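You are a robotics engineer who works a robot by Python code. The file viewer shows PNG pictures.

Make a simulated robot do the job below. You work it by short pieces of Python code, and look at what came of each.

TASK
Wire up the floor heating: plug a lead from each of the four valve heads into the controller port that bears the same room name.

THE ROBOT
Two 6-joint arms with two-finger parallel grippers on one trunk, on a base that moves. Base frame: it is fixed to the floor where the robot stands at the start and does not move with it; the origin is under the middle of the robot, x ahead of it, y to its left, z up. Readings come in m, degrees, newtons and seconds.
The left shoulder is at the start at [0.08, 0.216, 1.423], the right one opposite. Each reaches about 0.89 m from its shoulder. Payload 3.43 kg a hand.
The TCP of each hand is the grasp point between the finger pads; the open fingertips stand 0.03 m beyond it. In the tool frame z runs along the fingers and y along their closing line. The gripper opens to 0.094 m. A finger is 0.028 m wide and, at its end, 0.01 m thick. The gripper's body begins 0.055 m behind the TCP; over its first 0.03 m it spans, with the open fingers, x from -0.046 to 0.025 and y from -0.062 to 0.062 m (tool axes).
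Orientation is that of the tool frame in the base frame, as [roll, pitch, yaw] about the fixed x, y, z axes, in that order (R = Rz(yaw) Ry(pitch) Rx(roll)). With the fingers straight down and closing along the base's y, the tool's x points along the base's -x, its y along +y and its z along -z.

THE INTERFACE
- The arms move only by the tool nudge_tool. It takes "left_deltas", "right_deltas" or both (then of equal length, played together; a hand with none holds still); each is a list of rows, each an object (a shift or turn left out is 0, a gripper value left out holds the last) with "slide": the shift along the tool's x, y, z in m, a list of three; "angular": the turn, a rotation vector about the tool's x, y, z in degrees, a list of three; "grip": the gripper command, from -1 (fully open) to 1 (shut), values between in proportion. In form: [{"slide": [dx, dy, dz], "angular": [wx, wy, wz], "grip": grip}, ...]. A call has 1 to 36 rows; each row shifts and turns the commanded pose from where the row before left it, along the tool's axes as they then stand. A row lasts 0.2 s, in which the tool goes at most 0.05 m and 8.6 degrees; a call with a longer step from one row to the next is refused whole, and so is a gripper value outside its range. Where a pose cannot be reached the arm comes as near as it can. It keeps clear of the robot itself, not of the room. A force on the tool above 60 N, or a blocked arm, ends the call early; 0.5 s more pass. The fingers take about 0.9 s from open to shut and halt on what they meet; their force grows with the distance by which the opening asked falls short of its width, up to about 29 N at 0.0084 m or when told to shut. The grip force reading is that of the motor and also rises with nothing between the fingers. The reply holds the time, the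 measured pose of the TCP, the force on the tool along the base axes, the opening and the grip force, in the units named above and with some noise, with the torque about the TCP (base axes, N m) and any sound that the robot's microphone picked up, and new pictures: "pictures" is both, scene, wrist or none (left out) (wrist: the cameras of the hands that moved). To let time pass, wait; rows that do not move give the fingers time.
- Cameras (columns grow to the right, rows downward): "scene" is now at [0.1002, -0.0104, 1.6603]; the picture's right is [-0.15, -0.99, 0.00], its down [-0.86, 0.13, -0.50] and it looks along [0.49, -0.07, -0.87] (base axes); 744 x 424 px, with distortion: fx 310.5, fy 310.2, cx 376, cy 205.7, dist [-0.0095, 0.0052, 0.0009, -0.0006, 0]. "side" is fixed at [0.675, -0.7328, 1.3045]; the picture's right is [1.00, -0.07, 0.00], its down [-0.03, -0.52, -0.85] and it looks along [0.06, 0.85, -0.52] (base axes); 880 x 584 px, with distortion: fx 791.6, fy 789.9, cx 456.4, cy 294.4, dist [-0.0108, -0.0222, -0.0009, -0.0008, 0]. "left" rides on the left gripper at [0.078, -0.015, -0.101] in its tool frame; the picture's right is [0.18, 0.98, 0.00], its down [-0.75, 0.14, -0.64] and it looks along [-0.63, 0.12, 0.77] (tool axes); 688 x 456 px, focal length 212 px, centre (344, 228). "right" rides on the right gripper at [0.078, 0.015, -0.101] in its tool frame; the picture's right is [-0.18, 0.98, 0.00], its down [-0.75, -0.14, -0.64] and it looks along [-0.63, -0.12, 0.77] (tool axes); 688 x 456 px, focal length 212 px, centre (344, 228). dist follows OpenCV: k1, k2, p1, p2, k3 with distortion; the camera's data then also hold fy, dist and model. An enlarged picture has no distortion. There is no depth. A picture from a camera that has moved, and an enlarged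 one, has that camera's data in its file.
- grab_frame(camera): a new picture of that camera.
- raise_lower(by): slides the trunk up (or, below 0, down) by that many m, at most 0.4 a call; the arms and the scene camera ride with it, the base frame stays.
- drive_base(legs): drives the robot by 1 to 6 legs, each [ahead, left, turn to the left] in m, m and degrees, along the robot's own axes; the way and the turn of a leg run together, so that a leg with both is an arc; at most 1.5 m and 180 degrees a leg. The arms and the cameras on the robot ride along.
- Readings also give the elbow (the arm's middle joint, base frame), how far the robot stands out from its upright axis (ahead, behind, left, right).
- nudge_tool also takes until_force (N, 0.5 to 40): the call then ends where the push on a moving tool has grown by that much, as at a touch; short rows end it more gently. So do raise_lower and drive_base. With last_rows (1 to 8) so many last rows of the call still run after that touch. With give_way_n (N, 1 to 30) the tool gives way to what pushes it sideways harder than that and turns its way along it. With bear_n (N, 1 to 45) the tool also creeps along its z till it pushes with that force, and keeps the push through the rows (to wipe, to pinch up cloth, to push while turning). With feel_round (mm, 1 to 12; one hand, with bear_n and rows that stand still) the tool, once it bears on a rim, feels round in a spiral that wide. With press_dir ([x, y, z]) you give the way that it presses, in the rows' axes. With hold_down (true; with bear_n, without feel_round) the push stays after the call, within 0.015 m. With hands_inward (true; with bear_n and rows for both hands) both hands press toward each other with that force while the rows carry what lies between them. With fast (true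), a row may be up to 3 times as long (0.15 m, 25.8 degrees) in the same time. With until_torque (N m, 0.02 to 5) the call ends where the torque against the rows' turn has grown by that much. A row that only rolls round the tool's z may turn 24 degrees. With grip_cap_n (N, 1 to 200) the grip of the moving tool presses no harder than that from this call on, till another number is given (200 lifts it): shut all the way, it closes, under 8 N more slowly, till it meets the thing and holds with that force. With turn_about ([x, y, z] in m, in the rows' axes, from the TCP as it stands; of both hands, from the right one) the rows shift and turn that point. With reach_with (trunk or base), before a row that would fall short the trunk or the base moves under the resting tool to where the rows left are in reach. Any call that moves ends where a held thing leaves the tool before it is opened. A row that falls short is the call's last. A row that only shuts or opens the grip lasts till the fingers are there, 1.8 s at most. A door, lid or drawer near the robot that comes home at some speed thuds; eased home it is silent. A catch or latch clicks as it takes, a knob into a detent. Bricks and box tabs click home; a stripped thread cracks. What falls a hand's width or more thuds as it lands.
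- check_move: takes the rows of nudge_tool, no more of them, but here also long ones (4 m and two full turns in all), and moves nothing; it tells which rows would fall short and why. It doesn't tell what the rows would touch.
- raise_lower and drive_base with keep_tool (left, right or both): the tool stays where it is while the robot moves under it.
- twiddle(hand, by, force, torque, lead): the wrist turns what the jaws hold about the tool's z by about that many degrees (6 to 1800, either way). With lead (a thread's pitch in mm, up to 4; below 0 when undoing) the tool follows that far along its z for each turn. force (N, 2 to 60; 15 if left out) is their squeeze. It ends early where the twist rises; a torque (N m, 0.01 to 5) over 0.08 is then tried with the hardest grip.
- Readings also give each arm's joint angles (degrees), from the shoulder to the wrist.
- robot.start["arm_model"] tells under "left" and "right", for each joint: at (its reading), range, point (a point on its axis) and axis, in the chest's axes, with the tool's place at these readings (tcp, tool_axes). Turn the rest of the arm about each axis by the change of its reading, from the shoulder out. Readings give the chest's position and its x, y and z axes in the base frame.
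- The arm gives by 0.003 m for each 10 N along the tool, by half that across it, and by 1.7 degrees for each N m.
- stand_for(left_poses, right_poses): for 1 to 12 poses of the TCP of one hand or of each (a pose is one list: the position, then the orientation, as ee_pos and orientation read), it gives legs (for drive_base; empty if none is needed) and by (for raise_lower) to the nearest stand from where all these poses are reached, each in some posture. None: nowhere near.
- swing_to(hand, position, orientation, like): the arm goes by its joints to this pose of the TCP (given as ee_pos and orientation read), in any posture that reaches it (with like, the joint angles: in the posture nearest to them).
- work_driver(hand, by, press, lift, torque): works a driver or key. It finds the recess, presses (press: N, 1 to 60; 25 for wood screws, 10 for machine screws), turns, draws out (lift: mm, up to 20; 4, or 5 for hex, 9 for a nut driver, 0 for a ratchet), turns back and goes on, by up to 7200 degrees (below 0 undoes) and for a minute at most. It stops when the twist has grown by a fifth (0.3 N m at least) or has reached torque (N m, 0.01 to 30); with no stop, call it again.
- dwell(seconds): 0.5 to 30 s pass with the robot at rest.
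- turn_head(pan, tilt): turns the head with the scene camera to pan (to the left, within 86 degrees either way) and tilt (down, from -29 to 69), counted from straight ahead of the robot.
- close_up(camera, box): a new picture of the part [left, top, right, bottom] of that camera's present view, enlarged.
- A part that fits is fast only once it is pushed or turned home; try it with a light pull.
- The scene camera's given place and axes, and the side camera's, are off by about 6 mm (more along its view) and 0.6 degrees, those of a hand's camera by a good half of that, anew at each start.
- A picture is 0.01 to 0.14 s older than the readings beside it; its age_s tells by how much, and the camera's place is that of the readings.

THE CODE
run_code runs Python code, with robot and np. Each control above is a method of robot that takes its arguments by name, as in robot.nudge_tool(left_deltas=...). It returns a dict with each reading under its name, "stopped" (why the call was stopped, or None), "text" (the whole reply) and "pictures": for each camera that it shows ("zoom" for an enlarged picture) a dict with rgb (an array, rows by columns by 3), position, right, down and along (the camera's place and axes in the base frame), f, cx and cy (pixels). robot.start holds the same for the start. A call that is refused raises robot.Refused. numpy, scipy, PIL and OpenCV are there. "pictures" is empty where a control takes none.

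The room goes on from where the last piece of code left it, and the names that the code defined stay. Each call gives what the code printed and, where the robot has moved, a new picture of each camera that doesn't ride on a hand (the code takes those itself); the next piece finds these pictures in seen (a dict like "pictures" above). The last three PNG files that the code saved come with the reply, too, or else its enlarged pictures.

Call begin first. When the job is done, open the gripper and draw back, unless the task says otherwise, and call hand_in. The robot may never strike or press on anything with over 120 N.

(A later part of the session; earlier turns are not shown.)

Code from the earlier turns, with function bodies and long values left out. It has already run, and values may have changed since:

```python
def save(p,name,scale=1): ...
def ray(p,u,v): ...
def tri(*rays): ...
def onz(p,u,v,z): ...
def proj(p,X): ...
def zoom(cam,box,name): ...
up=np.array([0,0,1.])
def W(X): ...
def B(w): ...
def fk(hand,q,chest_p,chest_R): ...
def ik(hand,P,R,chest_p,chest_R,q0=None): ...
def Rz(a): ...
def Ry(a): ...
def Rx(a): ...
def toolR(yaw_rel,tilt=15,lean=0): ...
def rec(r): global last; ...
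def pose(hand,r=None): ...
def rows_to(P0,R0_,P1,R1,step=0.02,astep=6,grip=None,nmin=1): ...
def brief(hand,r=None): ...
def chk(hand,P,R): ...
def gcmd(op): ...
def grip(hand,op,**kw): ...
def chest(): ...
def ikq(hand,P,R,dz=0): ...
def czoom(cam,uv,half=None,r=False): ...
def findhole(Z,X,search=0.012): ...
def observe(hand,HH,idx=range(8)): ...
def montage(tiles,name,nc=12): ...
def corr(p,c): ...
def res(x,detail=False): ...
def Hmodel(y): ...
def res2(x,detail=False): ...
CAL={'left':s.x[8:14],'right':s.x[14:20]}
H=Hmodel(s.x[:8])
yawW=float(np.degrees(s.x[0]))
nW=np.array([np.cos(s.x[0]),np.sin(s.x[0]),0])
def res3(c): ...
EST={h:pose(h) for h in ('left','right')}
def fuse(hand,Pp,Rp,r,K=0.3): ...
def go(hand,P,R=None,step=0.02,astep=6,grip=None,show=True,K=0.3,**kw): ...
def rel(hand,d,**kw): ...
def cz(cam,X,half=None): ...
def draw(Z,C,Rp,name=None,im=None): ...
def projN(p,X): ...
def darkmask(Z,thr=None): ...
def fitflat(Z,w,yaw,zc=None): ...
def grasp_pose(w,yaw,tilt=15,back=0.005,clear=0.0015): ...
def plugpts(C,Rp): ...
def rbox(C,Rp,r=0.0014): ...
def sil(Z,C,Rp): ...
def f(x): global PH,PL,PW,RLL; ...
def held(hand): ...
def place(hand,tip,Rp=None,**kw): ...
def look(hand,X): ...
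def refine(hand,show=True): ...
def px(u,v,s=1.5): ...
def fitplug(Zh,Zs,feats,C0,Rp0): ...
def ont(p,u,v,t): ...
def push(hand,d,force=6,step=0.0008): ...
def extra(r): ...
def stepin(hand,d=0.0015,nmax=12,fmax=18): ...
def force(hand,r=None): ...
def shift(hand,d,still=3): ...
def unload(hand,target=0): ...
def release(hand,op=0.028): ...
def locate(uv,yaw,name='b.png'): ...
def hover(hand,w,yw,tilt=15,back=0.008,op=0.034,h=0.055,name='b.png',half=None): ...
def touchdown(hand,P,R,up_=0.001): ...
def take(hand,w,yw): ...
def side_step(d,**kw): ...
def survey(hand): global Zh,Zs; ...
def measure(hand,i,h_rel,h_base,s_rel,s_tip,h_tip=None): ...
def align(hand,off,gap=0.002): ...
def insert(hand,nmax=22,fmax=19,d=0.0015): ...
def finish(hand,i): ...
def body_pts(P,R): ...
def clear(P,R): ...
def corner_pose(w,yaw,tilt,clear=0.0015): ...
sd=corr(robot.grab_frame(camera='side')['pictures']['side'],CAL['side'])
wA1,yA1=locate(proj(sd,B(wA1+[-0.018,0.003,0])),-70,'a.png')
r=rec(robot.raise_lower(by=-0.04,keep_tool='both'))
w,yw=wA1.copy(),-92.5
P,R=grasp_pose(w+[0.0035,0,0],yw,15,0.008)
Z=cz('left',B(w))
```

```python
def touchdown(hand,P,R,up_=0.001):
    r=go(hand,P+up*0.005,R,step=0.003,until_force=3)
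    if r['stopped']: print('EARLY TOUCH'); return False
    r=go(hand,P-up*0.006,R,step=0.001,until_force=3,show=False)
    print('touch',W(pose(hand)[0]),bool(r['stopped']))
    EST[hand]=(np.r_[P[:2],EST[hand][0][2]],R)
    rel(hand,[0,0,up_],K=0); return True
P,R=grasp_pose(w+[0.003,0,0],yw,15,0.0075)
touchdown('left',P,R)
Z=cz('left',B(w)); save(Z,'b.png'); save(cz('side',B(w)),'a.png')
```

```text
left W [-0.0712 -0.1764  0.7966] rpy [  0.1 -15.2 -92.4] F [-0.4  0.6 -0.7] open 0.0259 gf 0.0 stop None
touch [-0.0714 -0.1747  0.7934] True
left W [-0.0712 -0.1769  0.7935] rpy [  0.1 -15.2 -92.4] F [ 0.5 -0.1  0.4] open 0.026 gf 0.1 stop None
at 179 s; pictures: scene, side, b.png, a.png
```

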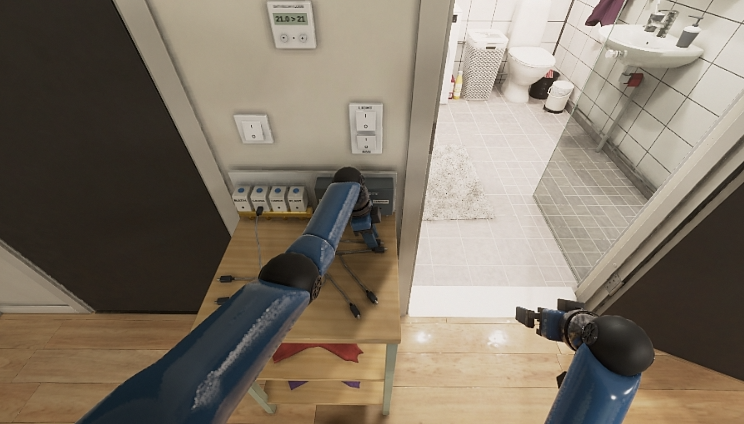

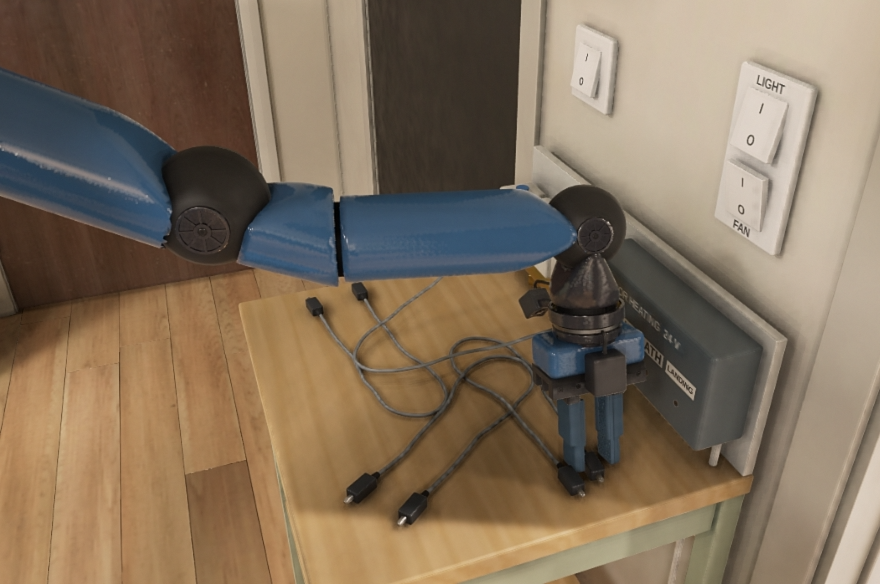

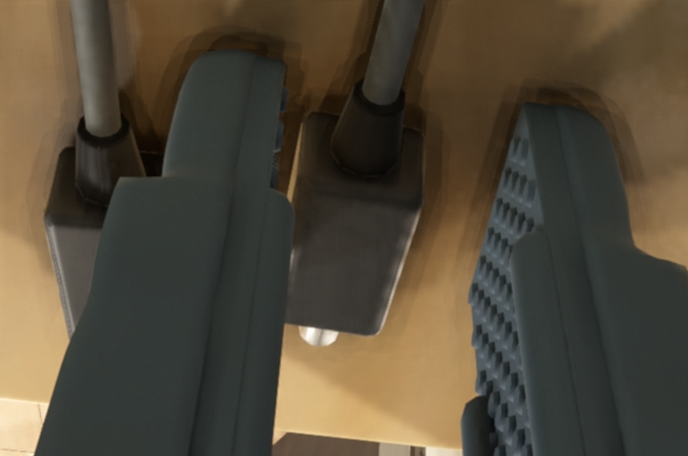

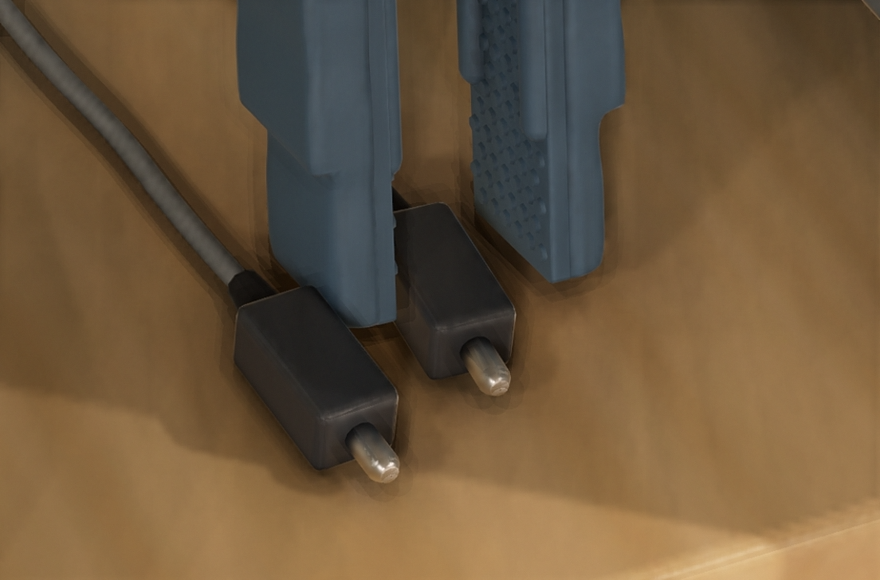

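```python
take('left',w,yw)
Rw=lambda a: Rz(yawW+a)
place('left',B([-0.085,-0.215,0.89]),Rw(-80),step=0.012)
place('left',B([-0.07,-0.14,0.90]),Rw(-30),step=0.012,astep=4)
zoom('side',[330,220,720,520],'a.png')
place('left',B([-0.05,-0.03,0.90]),Rw(0),step=0.012,astep=4)
zoom('side',[330,220,720,520],'b.png')
place('left',B([-0.04,0.045,0.88]),Rw(0),step=0.012,astep=4)
zoom('side',[330,220,720,520],'c.png');
```

```text
left W [-0.0713 -0.175   0.794 ] rpy [ -0.1 -14.5 -92.5] F [ 0.7 -0.3  0.6] open 0.0142 gf 29.1 stop None
[-0.0072  0.      0.0308]
left W [-0.0711 -0.1761  0.8466] rpy [ -0.2 -14.5 -92.5] F [0.2 0.1 0.1] open 0.0141 gf 29.4 stop None
left W [-0.0925 -0.1772  0.9185] rpy [ -0.1 -14.9 -80. ] F [ 0.2  0.  -0.7] open 0.0141 gf 28.9 stop None
left W [-0.1021 -0.1192  0.9256] rpy [  0.1 -15.1 -30. ] F [ 0.1 -0.9 -0.8] open 0.0141 gf 28.9 stop None
left W [-0.0889 -0.0306  0.9277] rpy [  0.1 -14.9  -0.3] F [-0.3 -0.4  0.2] open 0.0141 gf 29.5 stop None
left W [-0.0775  0.0445  0.907 ] rpy [ -0.1 -14.8   0.1] F [-0.8 -0.1 -0.1] open 0.0141 gf 29.0 stop None
at 190 s; pictures: scene, side, a.png, b.png, c.png
```

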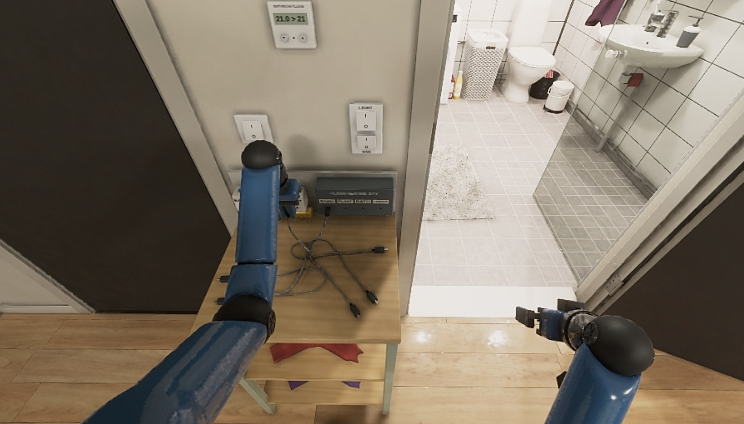

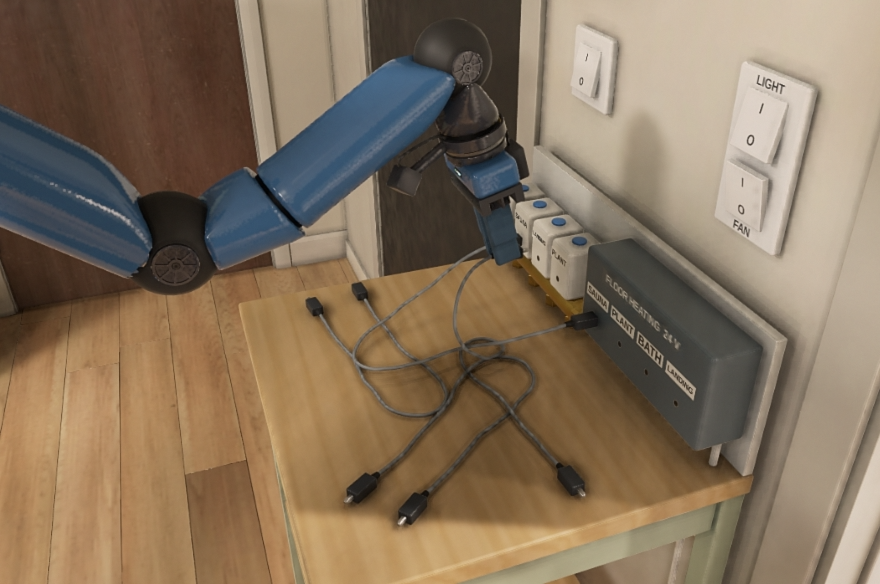

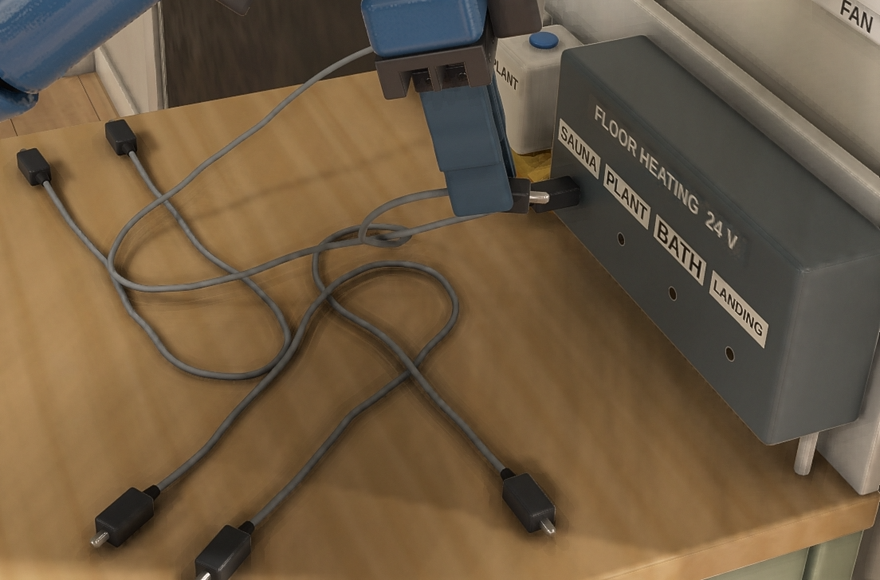

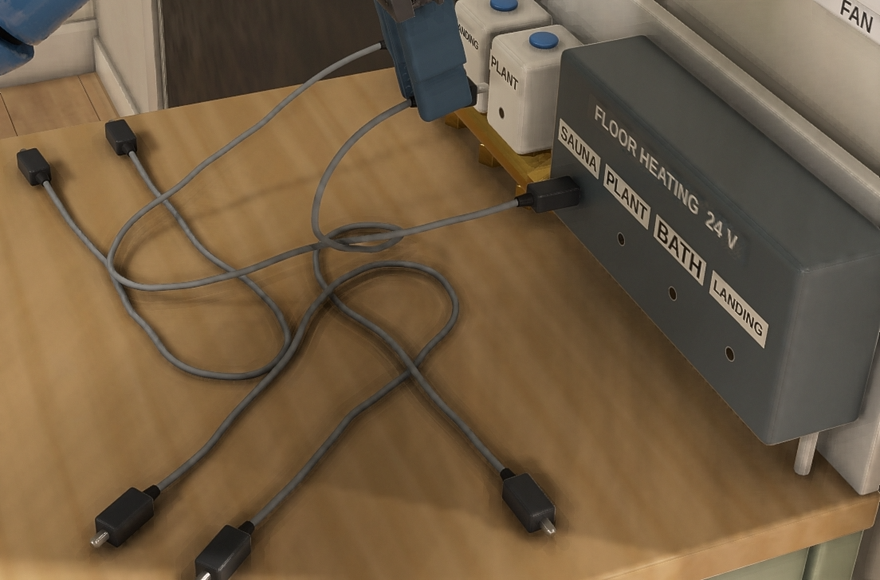

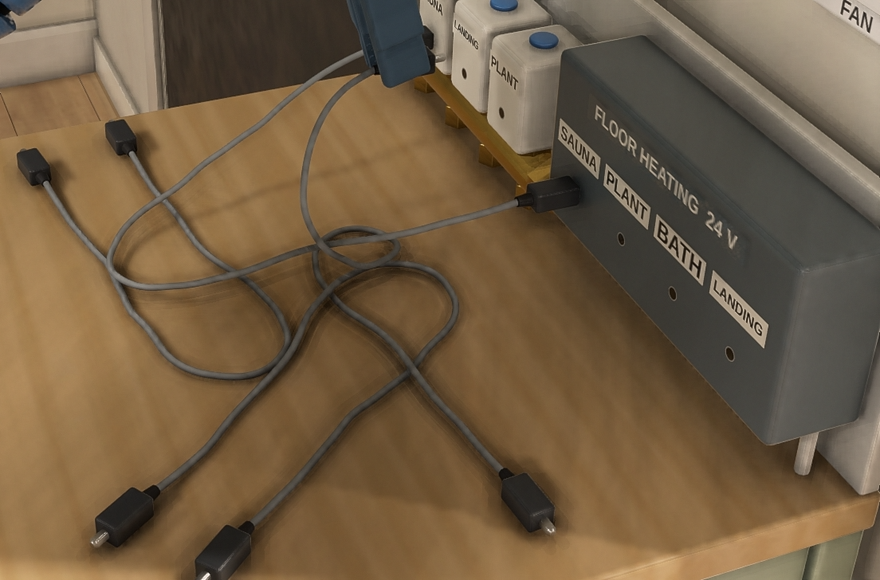

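```python
place('left',H[3]-nW*0.02,step=0.01)
place('left',H[3]-nW*0.005,step=0.006)
survey('left')
```

```text
left W [-0.061   0.0451  0.86  ] rpy [  0.  -14.7   0.1] F [-0.3 -0.   0.2] open 0.0141 gf 29.2 stop None
left W [-0.0451  0.0443  0.86  ] rpy [  0.1 -15.3   0.1] F [-0.3  0.8  0.1] open 0.0141 gf 28.9 stop None
holes [0, 2, 5, 6] corr [-0.7344 -1.8422 -2.0366] [0.0877 0.0007 0.0137] res [ 0.01 -0.01 -0.02  0.01 -0.01 -0.    0.   -0.  ]
at 192 s; pictures: scene, side, b.png, a.png
```

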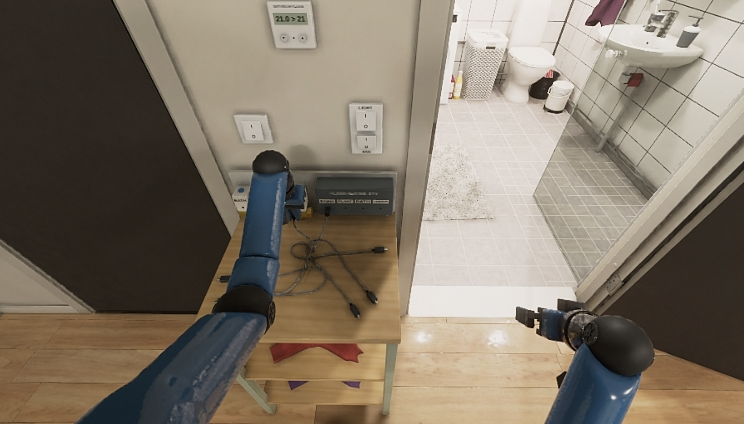

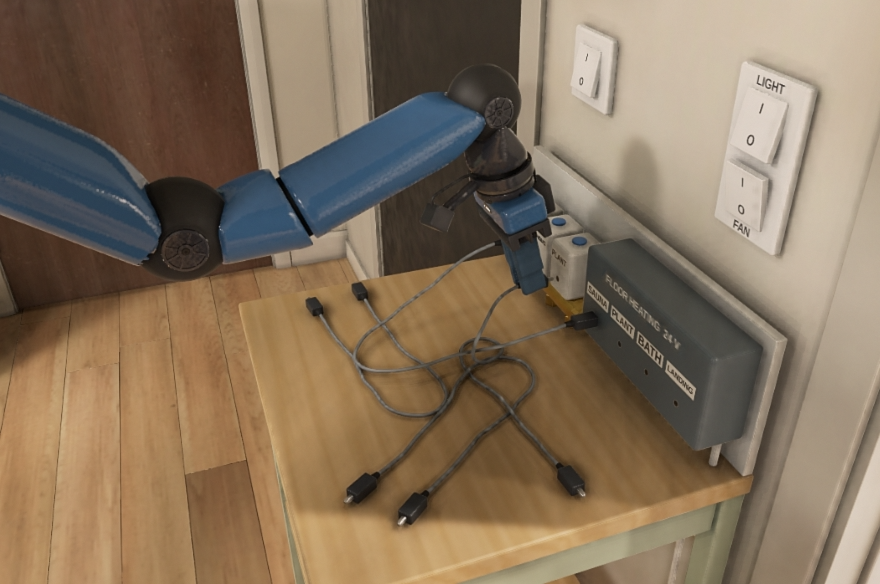

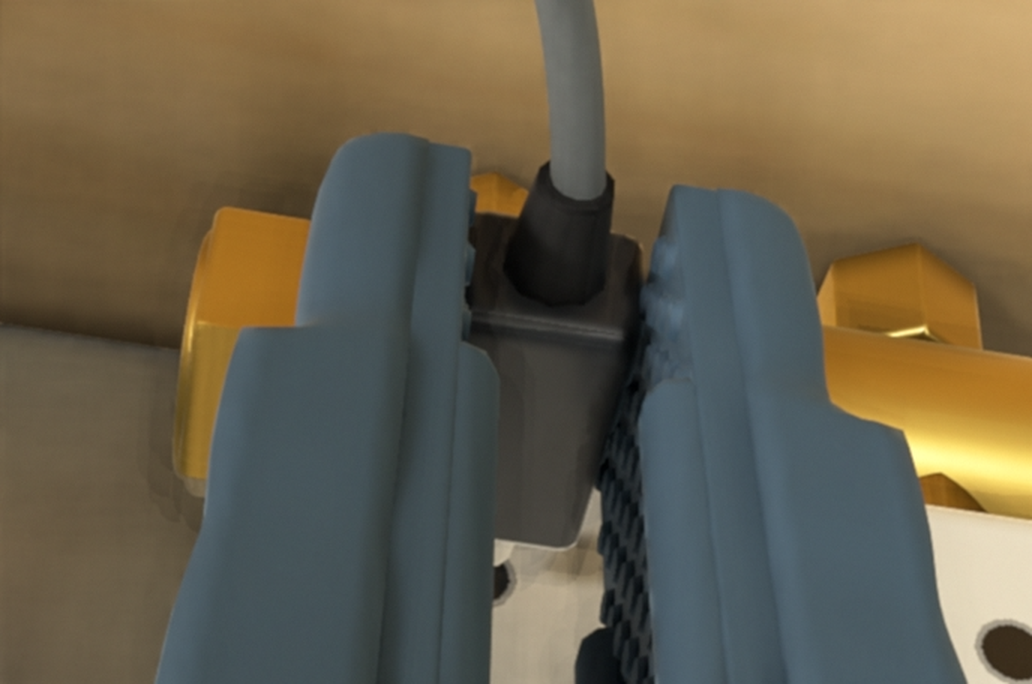

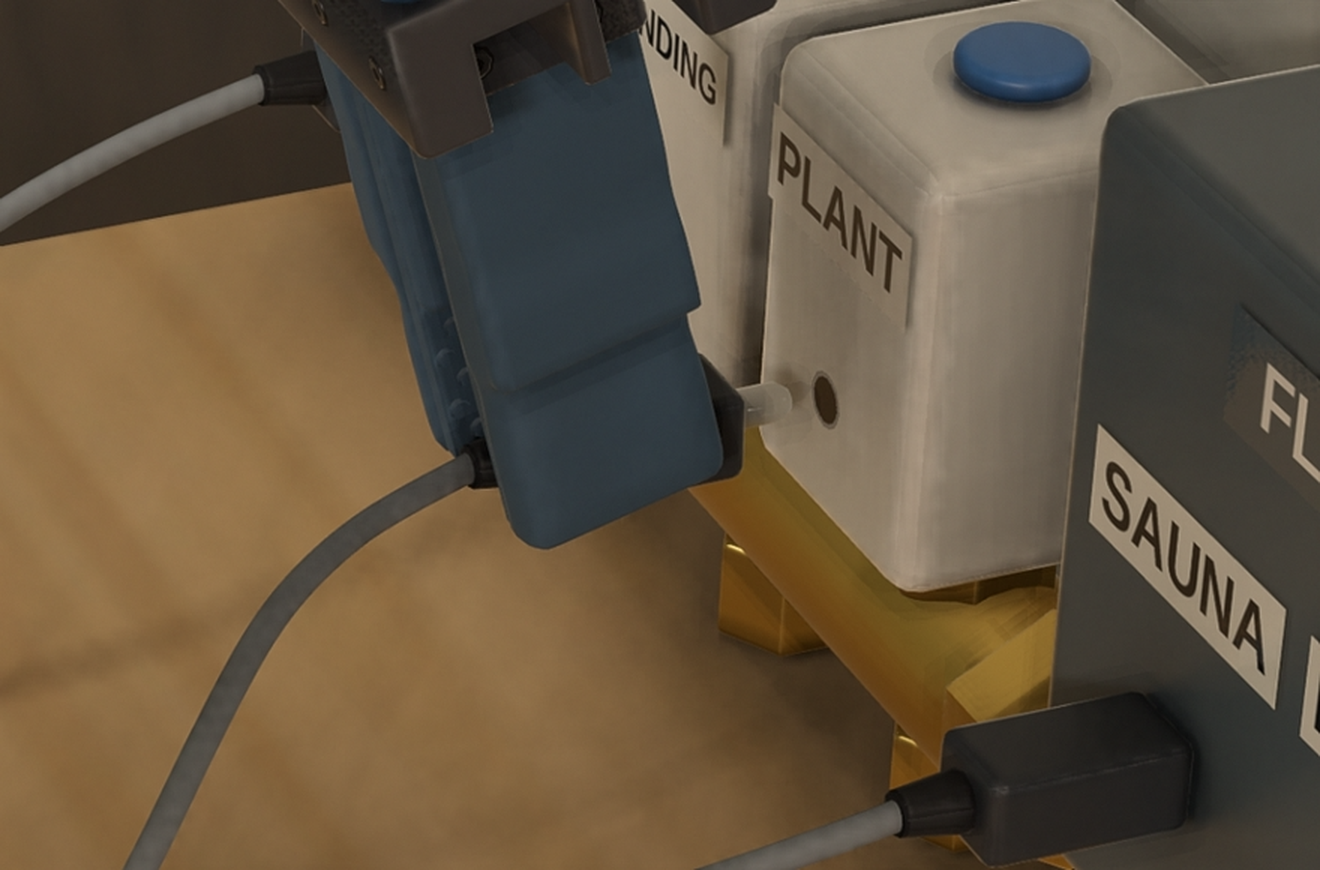

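```python
off=measure('left',3,(576,184),(556,268),(470,466),(790,400))
align('left',off)
ok=insert('left')
if ok: finish('left',3)
else: save(cz('side',H[3]-nW*0.015),'a.png')
```

```text
res [ 0.04  0.09 -0.05 -0.21  0.26 -0.07 -0.19 -0.02] shift [-0.6941 -0.0958  0.8349] pitch,yaw [-0.9758 -0.3531] tip-hole mm [-5.5118 -0.2328  1.1844]
  by side [-5.2957 -0.2328  1.1125]
left W [-0.0408  0.046   0.8612] rpy [  0.1 -15.2   0.2] F [-0.2  0.5  0. ] open 0.0141 gf 28.7 stop None
   [-0.0387  0.0451  0.8585] [0.7 0.3 0.7] []
   [-0.0378  0.0448  0.8588] [-0.1 -1.8 -1.9] []
   [-0.0367  0.0444  0.8599] [-2.2 -0.6 -2.1] []
   [-0.036   0.046   0.8605] [-4.3 -0.4 -2.5] []
   [-0.0351  0.0458  0.8592] [-4.5 -0.9 -1.8] []
   [-0.0343  0.0448  0.8589] [-7.6 -0.6 -1.5] []
   [-0.034   0.0448  0.8589] [-7.9 -0.8  0. ] []
   [-0.0322  0.045   0.8599] [-10.2  -0.9  -0.3] []
   [-0.0289  0.0451  0.8606] [-9.1  0.3  0.8] []
   [-0.029   0.044   0.8594] [-8.8 -0.5 -0.3] ['heard: snap']
   [-0.0293  0.0453  0.8601] [-11.9  -0.8  -1. ] []
   [-0.0292  0.0453  0.8602] [-13.8  -0.4   0.3] []
   [-0.0291  0.0453  0.8603] [-18.9  -0.2   0.3] []
   [-0.029   0.0453  0.8604] [-20.1  -0.5   0.8] []
snap True went 0.011771012240970682
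   [-0.0292  0.0453  0.8602] [-13.4  -0.3   0.8] []
   [-0.0294  0.0454  0.8599] [-1.2  0.1 -2.1] []
   [-0.0295  0.0453  0.8598] [ 2.1 -0.4 -3.1] []
   [-0.0295  0.0453  0.8598] [-1.  -0.5 -2.5] []
left W [-0.0272  0.0451  0.8604] rpy [  0.1 -15.2   0.1] F [-1.4 -0.   0.2] open 0.0279 gf 0.1 stop None
left W [-0.0351  0.0445  0.8845] rpy [  0.1 -15.2   0.1] F [-0.3 -0.3  0. ] open 0.0279 gf 0.1 stop None
left W [-0.0778  0.0452  0.9059] rpy [  0.1 -15.4  -0. ] F [ 0.2 -0.1  0.5] open 0.0279 gf 0.1 stop None
at 216 s; pictures: scene, side, a.png
```

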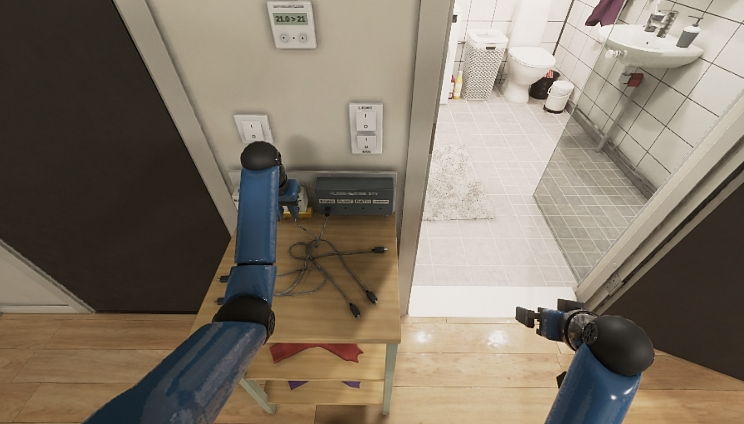

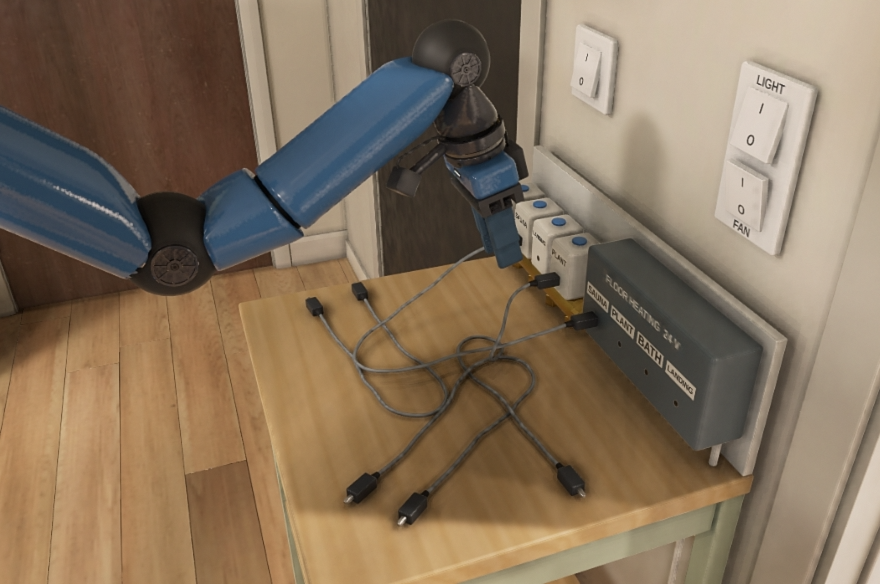

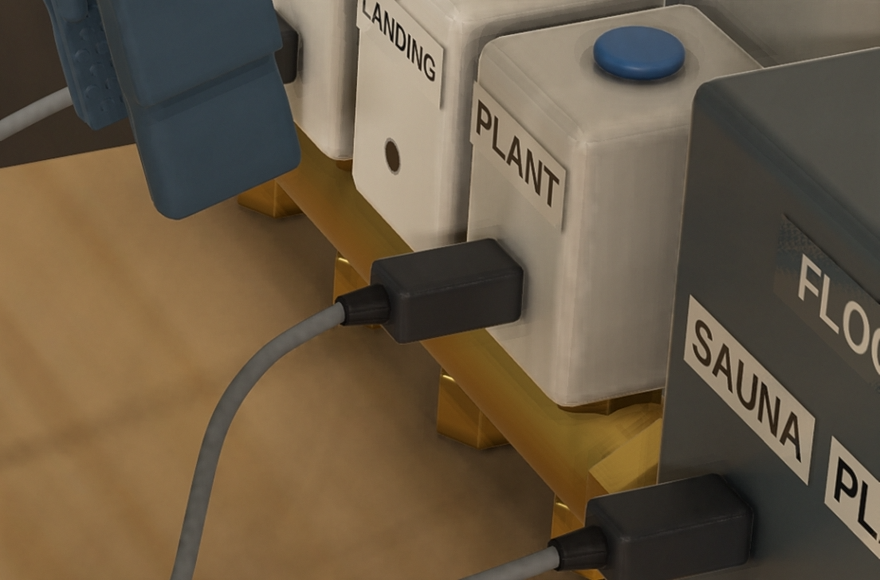

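```python
zoom('side',[400,250,640,510],'c.png')
w,yw=locate((570,479),-88,'a.png')
P,R=grasp_pose(w,yw,15,0.007); print(clear(P,R))
go('left',B([-0.13,-0.12,0.92]),toolR(-45))
w2,yw2,Z=hover('left',w,yw,back=0.007,h=0.04)
```

```text
[-0.1034 -0.2008  0.7665] -84.53438459506731
0.051
left W [-0.1294 -0.1228  0.9203] rpy [  0.2 -14.9 -45.3] F [ 0.6 -0.2  0.1] open 0.0279 gf 0.1 stop None
(array([-16,  45,   0,  55,  14, -94, -68]), np.float64(0.0)) (array([ -16,   45,    0,   60,   14, -100,  -66]), np.float64(0.0))
left W [-0.107  -0.1869  0.8325] rpy [  0.1 -14.9 -84.7] F [ 0.1 -0.8  0.2] open 0.0339 gf 0.1 stop None
[-0.1025 -0.2013  0.7665] -83.22349124893024
at 220 s; pictures: scene, side, c.png, a.png, b.png
```

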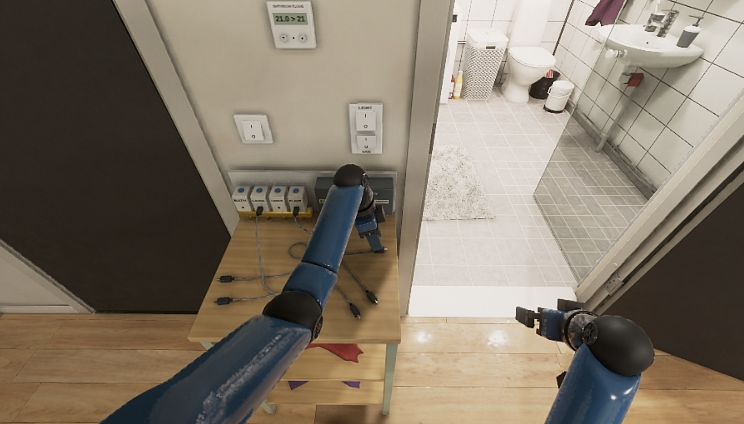

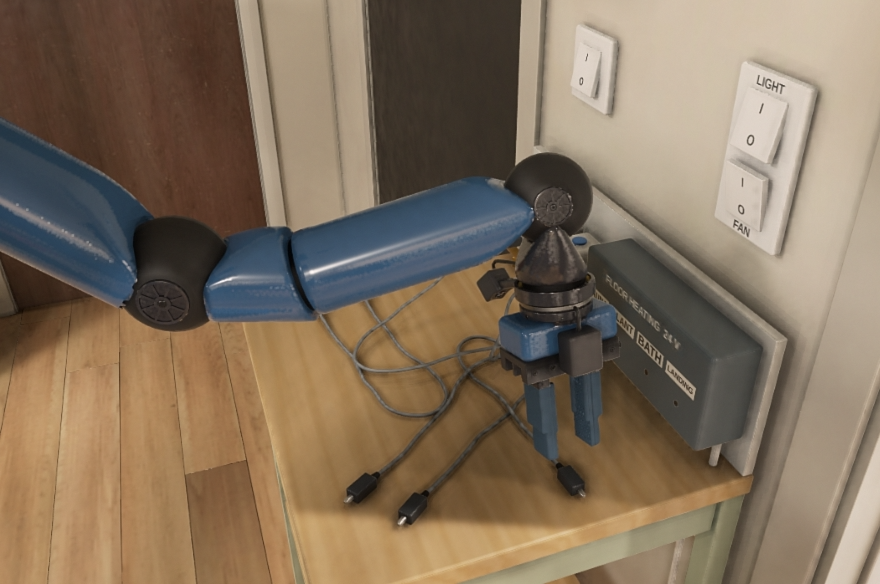

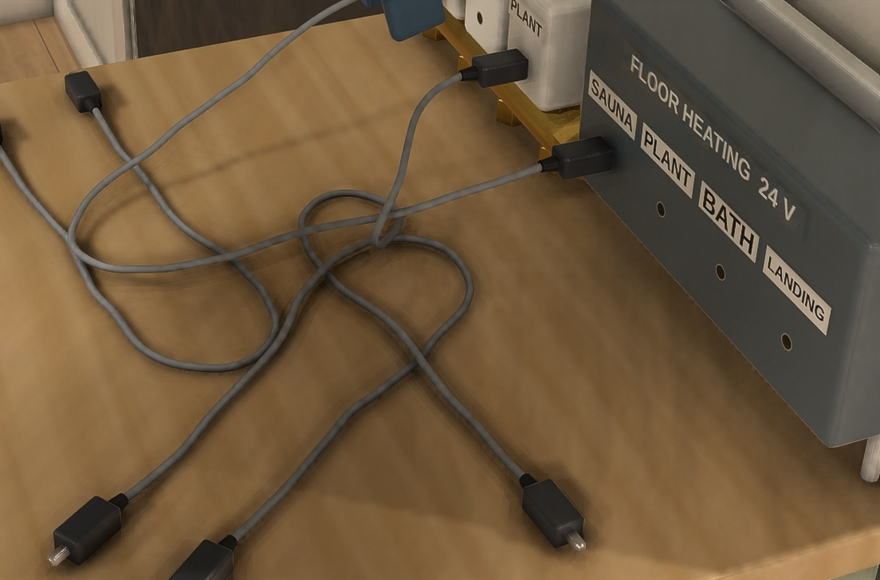

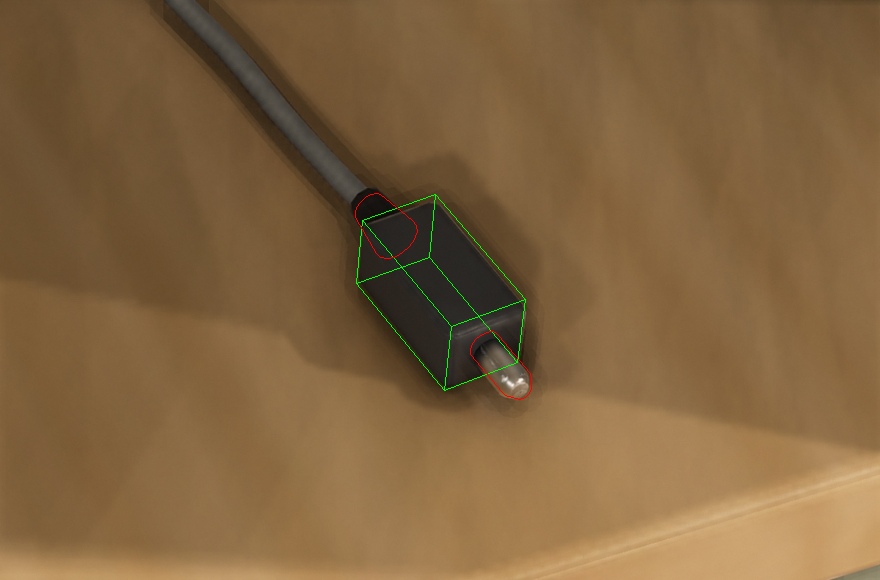

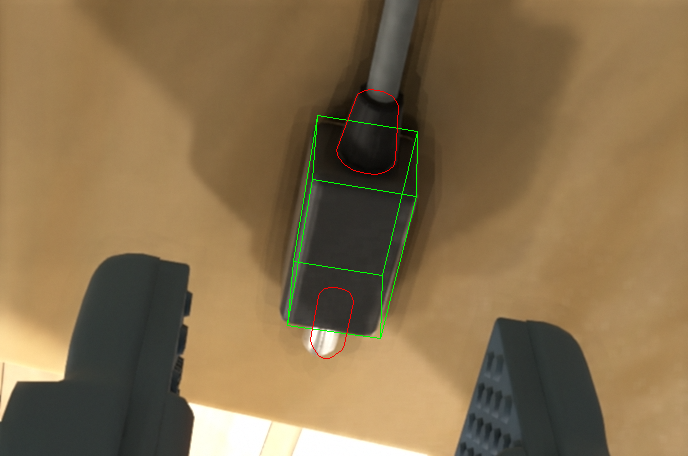

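```python
w=(w+w2)/2
P,R=grasp_pose(w,yw,15,0.007)
go('left',P+up*0.02,R,step=0.008)
if touchdown('left',P,R):
    take('left',w,yw)
    place('left',B([-0.065,-0.16,0.845]),Rw(-40),step=0.01,astep=4)
    place('left',H[5]-nW*0.025+up*0.008,step=0.01,astep=4)
    place('left',H[5]-nW*0.005,step=0.006)
    survey('left')
```

```text
left W [-0.1027 -0.1851  0.8137] rpy [ -0.1 -15.  -84.4] F [ 0.2 -0.1 -0.2] open 0.0339 gf 0.0 stop None
left W [-0.1062 -0.1868  0.7999] rpy [ -0.1 -15.  -84.4] F [-0.2  0.6 -1. ] open 0.0339 gf 0.1 stop None
touch [-0.1047 -0.1871  0.7929] True
left W [-0.1056 -0.187   0.7936] rpy [ -0.  -15.  -84.4] F [ 0.  -0.3  0.3] open 0.0339 gf 0.1 stop None
left W [-0.1055 -0.1872  0.794 ] rpy [ -0.1 -15.  -84.4] F [-0.6  0.3  0.3] open 0.0139 gf 28.5 stop None
[-0.0067  0.      0.0302]
left W [-0.1056 -0.1858  0.8479] rpy [ -0.  -15.  -84.4] F [-0.3  0.1  0.3] open 0.0139 gf 28.6 stop None
left W [-0.0955 -0.1349  0.8728] rpy [ -0.4 -14.9 -39.7] F [-0.5  0.3 -0.6] open 0.0139 gf 29.0 stop None
left W [-0.0614 -0.0996  0.867 ] rpy [ -0.2 -14.8  -0.1] F [ 0.6  0.6 -0.2] open 0.0139 gf 28.7 stop None
left W [-0.044  -0.0994  0.8605] rpy [ -0.2 -14.8  -0.2] F [-0.2 -0.2  0.6] open 0.0139 gf 28.7 stop None
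holes [2, 6, 7] corr [-0.2005 -0.0242 -1.8693] [ 0.009   0.014  -0.1127] res [ 0.01 -0.    0.   -0.01 -0.01  0.02]
at 235 s; pictures: scene, side, b.png, a.png
```

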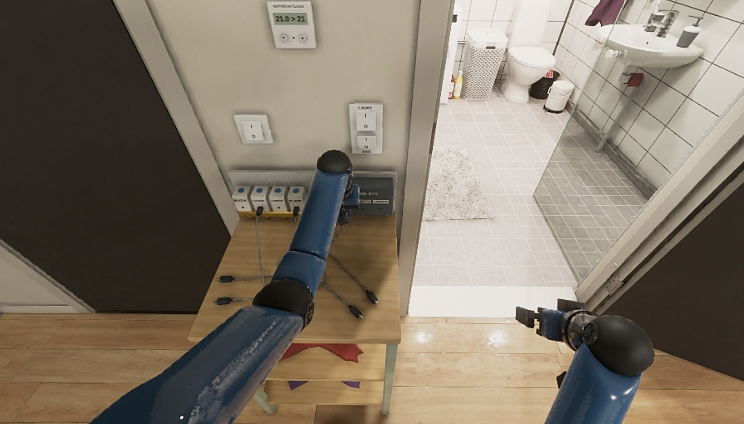

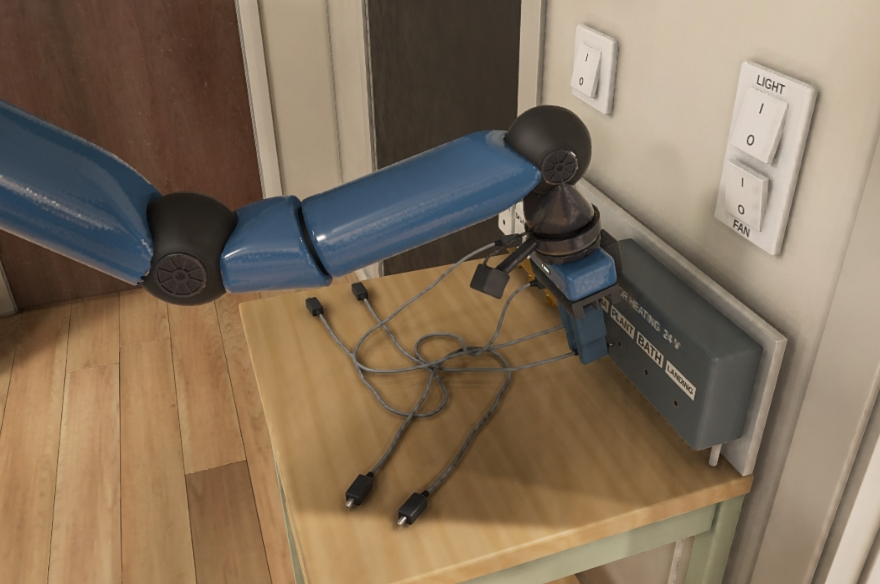

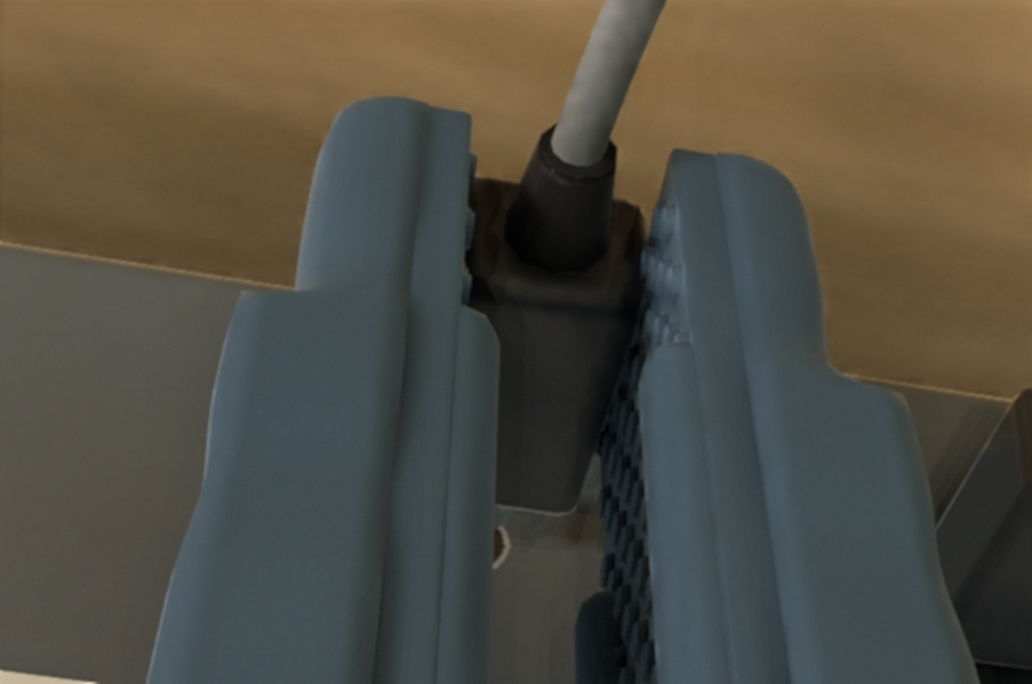

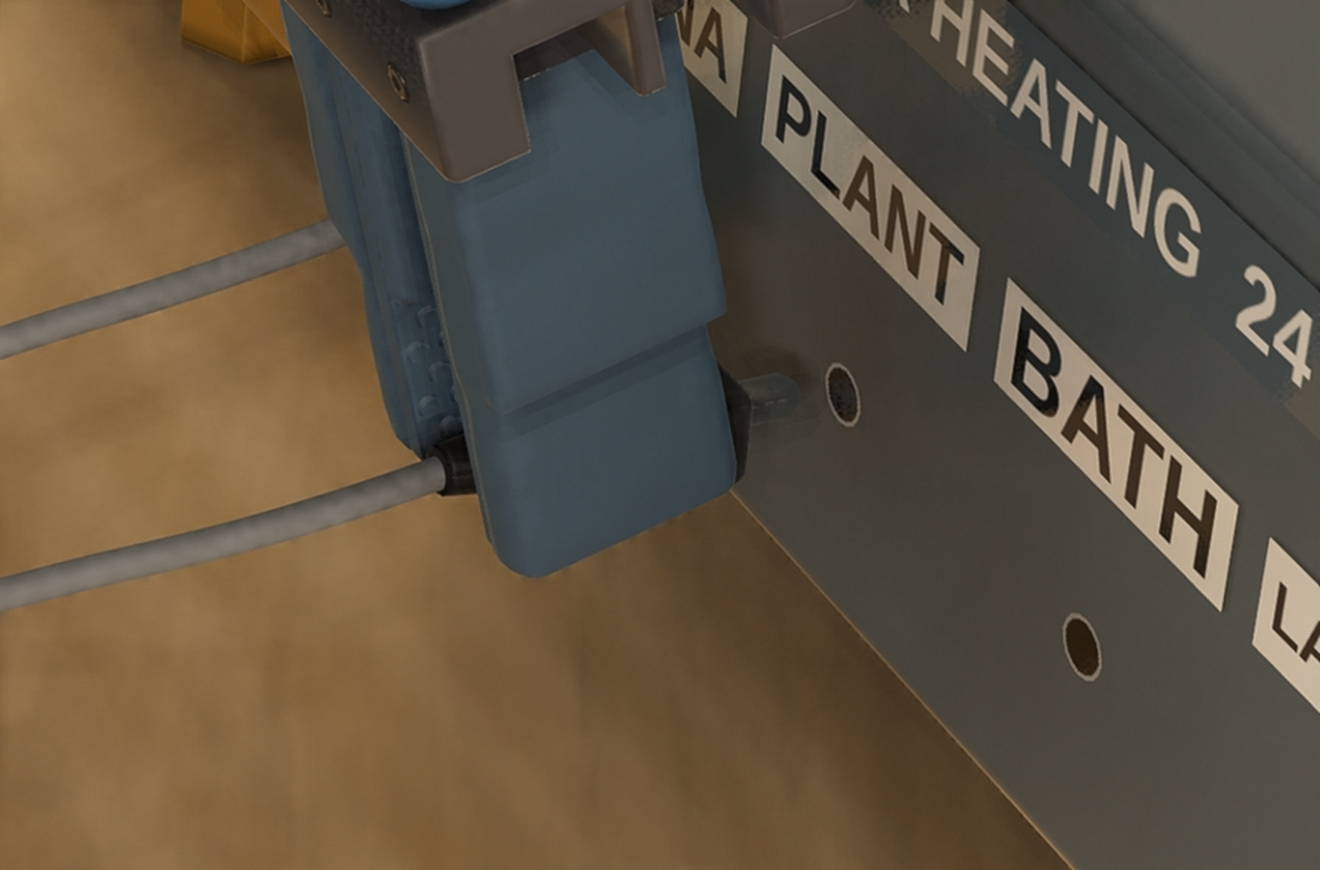

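```python
off=measure('left',5,(578,152),(557,235),(437,473),(797,394))
align('left',off)
ok=insert('left')
if ok:
    finish('left',5)
    go('left',B([-0.24,0.24,0.91]),toolR(0,35))
    zoom('side',[330,250,650,540],'b.png'); zoom('scene',[215,190,405,330],'c.png');
else: save(cz('side',H[5]-nW*0.015),'a.png')
```

```text
res [ 0.01 -0.11 -0.02 -0.38  0.53 -0.31 -0.23 -0.08] shift [-1.5711  0.1404  1.1813] pitch,yaw [-0.1196 -0.6331] tip-hole mm [-6.2119  0.364   1.3625]
  by side [-5.9317  0.364   1.1931]
left W [-0.0396 -0.0992  0.8594] rpy [ -0.2 -14.8  -0.2] F [-0.9 -0.6 -0.5] open 0.0139 gf 29.3 stop None
   [-0.0377 -0.0991  0.8591] [-0.3 -0.3 -0.2] []
   [-0.0369 -0.0996  0.859 ] [-0.5 -0.4  0.2] []
   [-0.0356 -0.0992  0.859 ] [-2.  -0.1  2.5] []
   [-0.0351 -0.0993  0.8591] [-3.   1.6  0.7] []
   [-0.0352 -0.0993  0.8589] [-3.6  1.9  2.8] []
   [-0.0353 -0.0995  0.8589] [-4.8  1.6  1.9] []
   [-0.0328 -0.0994  0.8594] [-6.7  1.7  3. ] []
   [-0.0329 -0.0989  0.8586] [-9.5  2.3  1.5] []
   [-0.0323 -0.1007  0.8589] [-10.1   2.8   1.2] []
   [-0.032  -0.1008  0.8589] [-12.1   2.5   2.2] []
   [-0.028  -0.1004  0.8589] [-8.7  4.1  1.1] ['heard: snap']
   [-0.0278 -0.1002  0.858 ] [-11.2   2.8   1.8] []
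   [-0.0277 -0.1003  0.8581] [-16.6   2.8   2.9] []
   [-0.0277 -0.1003  0.8582] [-19.1   2.5   3.7] []
snap True went 0.01188049444078779
   [-0.0279 -0.1002  0.8579] [-10.7   2.5   3.3] []
   [-0.0281 -0.1001  0.8577] [-1.   0.8  0.4] []
   [-0.0283 -0.1001  0.8575] [ 4.4 -0.  -0.3] []
   [-0.0282 -0.1001  0.8576] [-0.4 -0.1  1.2] []
left W [-0.028  -0.0997  0.8585] rpy [ -0.2 -15.1  -0. ] F [ 0.1 -0.3  0.6] open 0.0277 gf 0.1 stop None
left W [-0.0355 -0.1005  0.884 ] rpy [ -0.2 -15.1  -0. ] F [ 0.8 -0.5  0.4] open 0.0277 gf 0.0 stop None
left W [-0.0745 -0.0991  0.904 ] rpy [ -0.2 -15.1  -0. ] F [ 0.1 -0.2  0. ] open 0.0277 gf 0.1 stop None
left W [-0.2406  0.2396  0.9081] rpy [ -0.  -35.   -0.1] F [ 0.3 -0.1  1. ] open 0.0277 gf 0.1 stop None
at 263 s; pictures: scene, side, a.png, b.png, c.png
```

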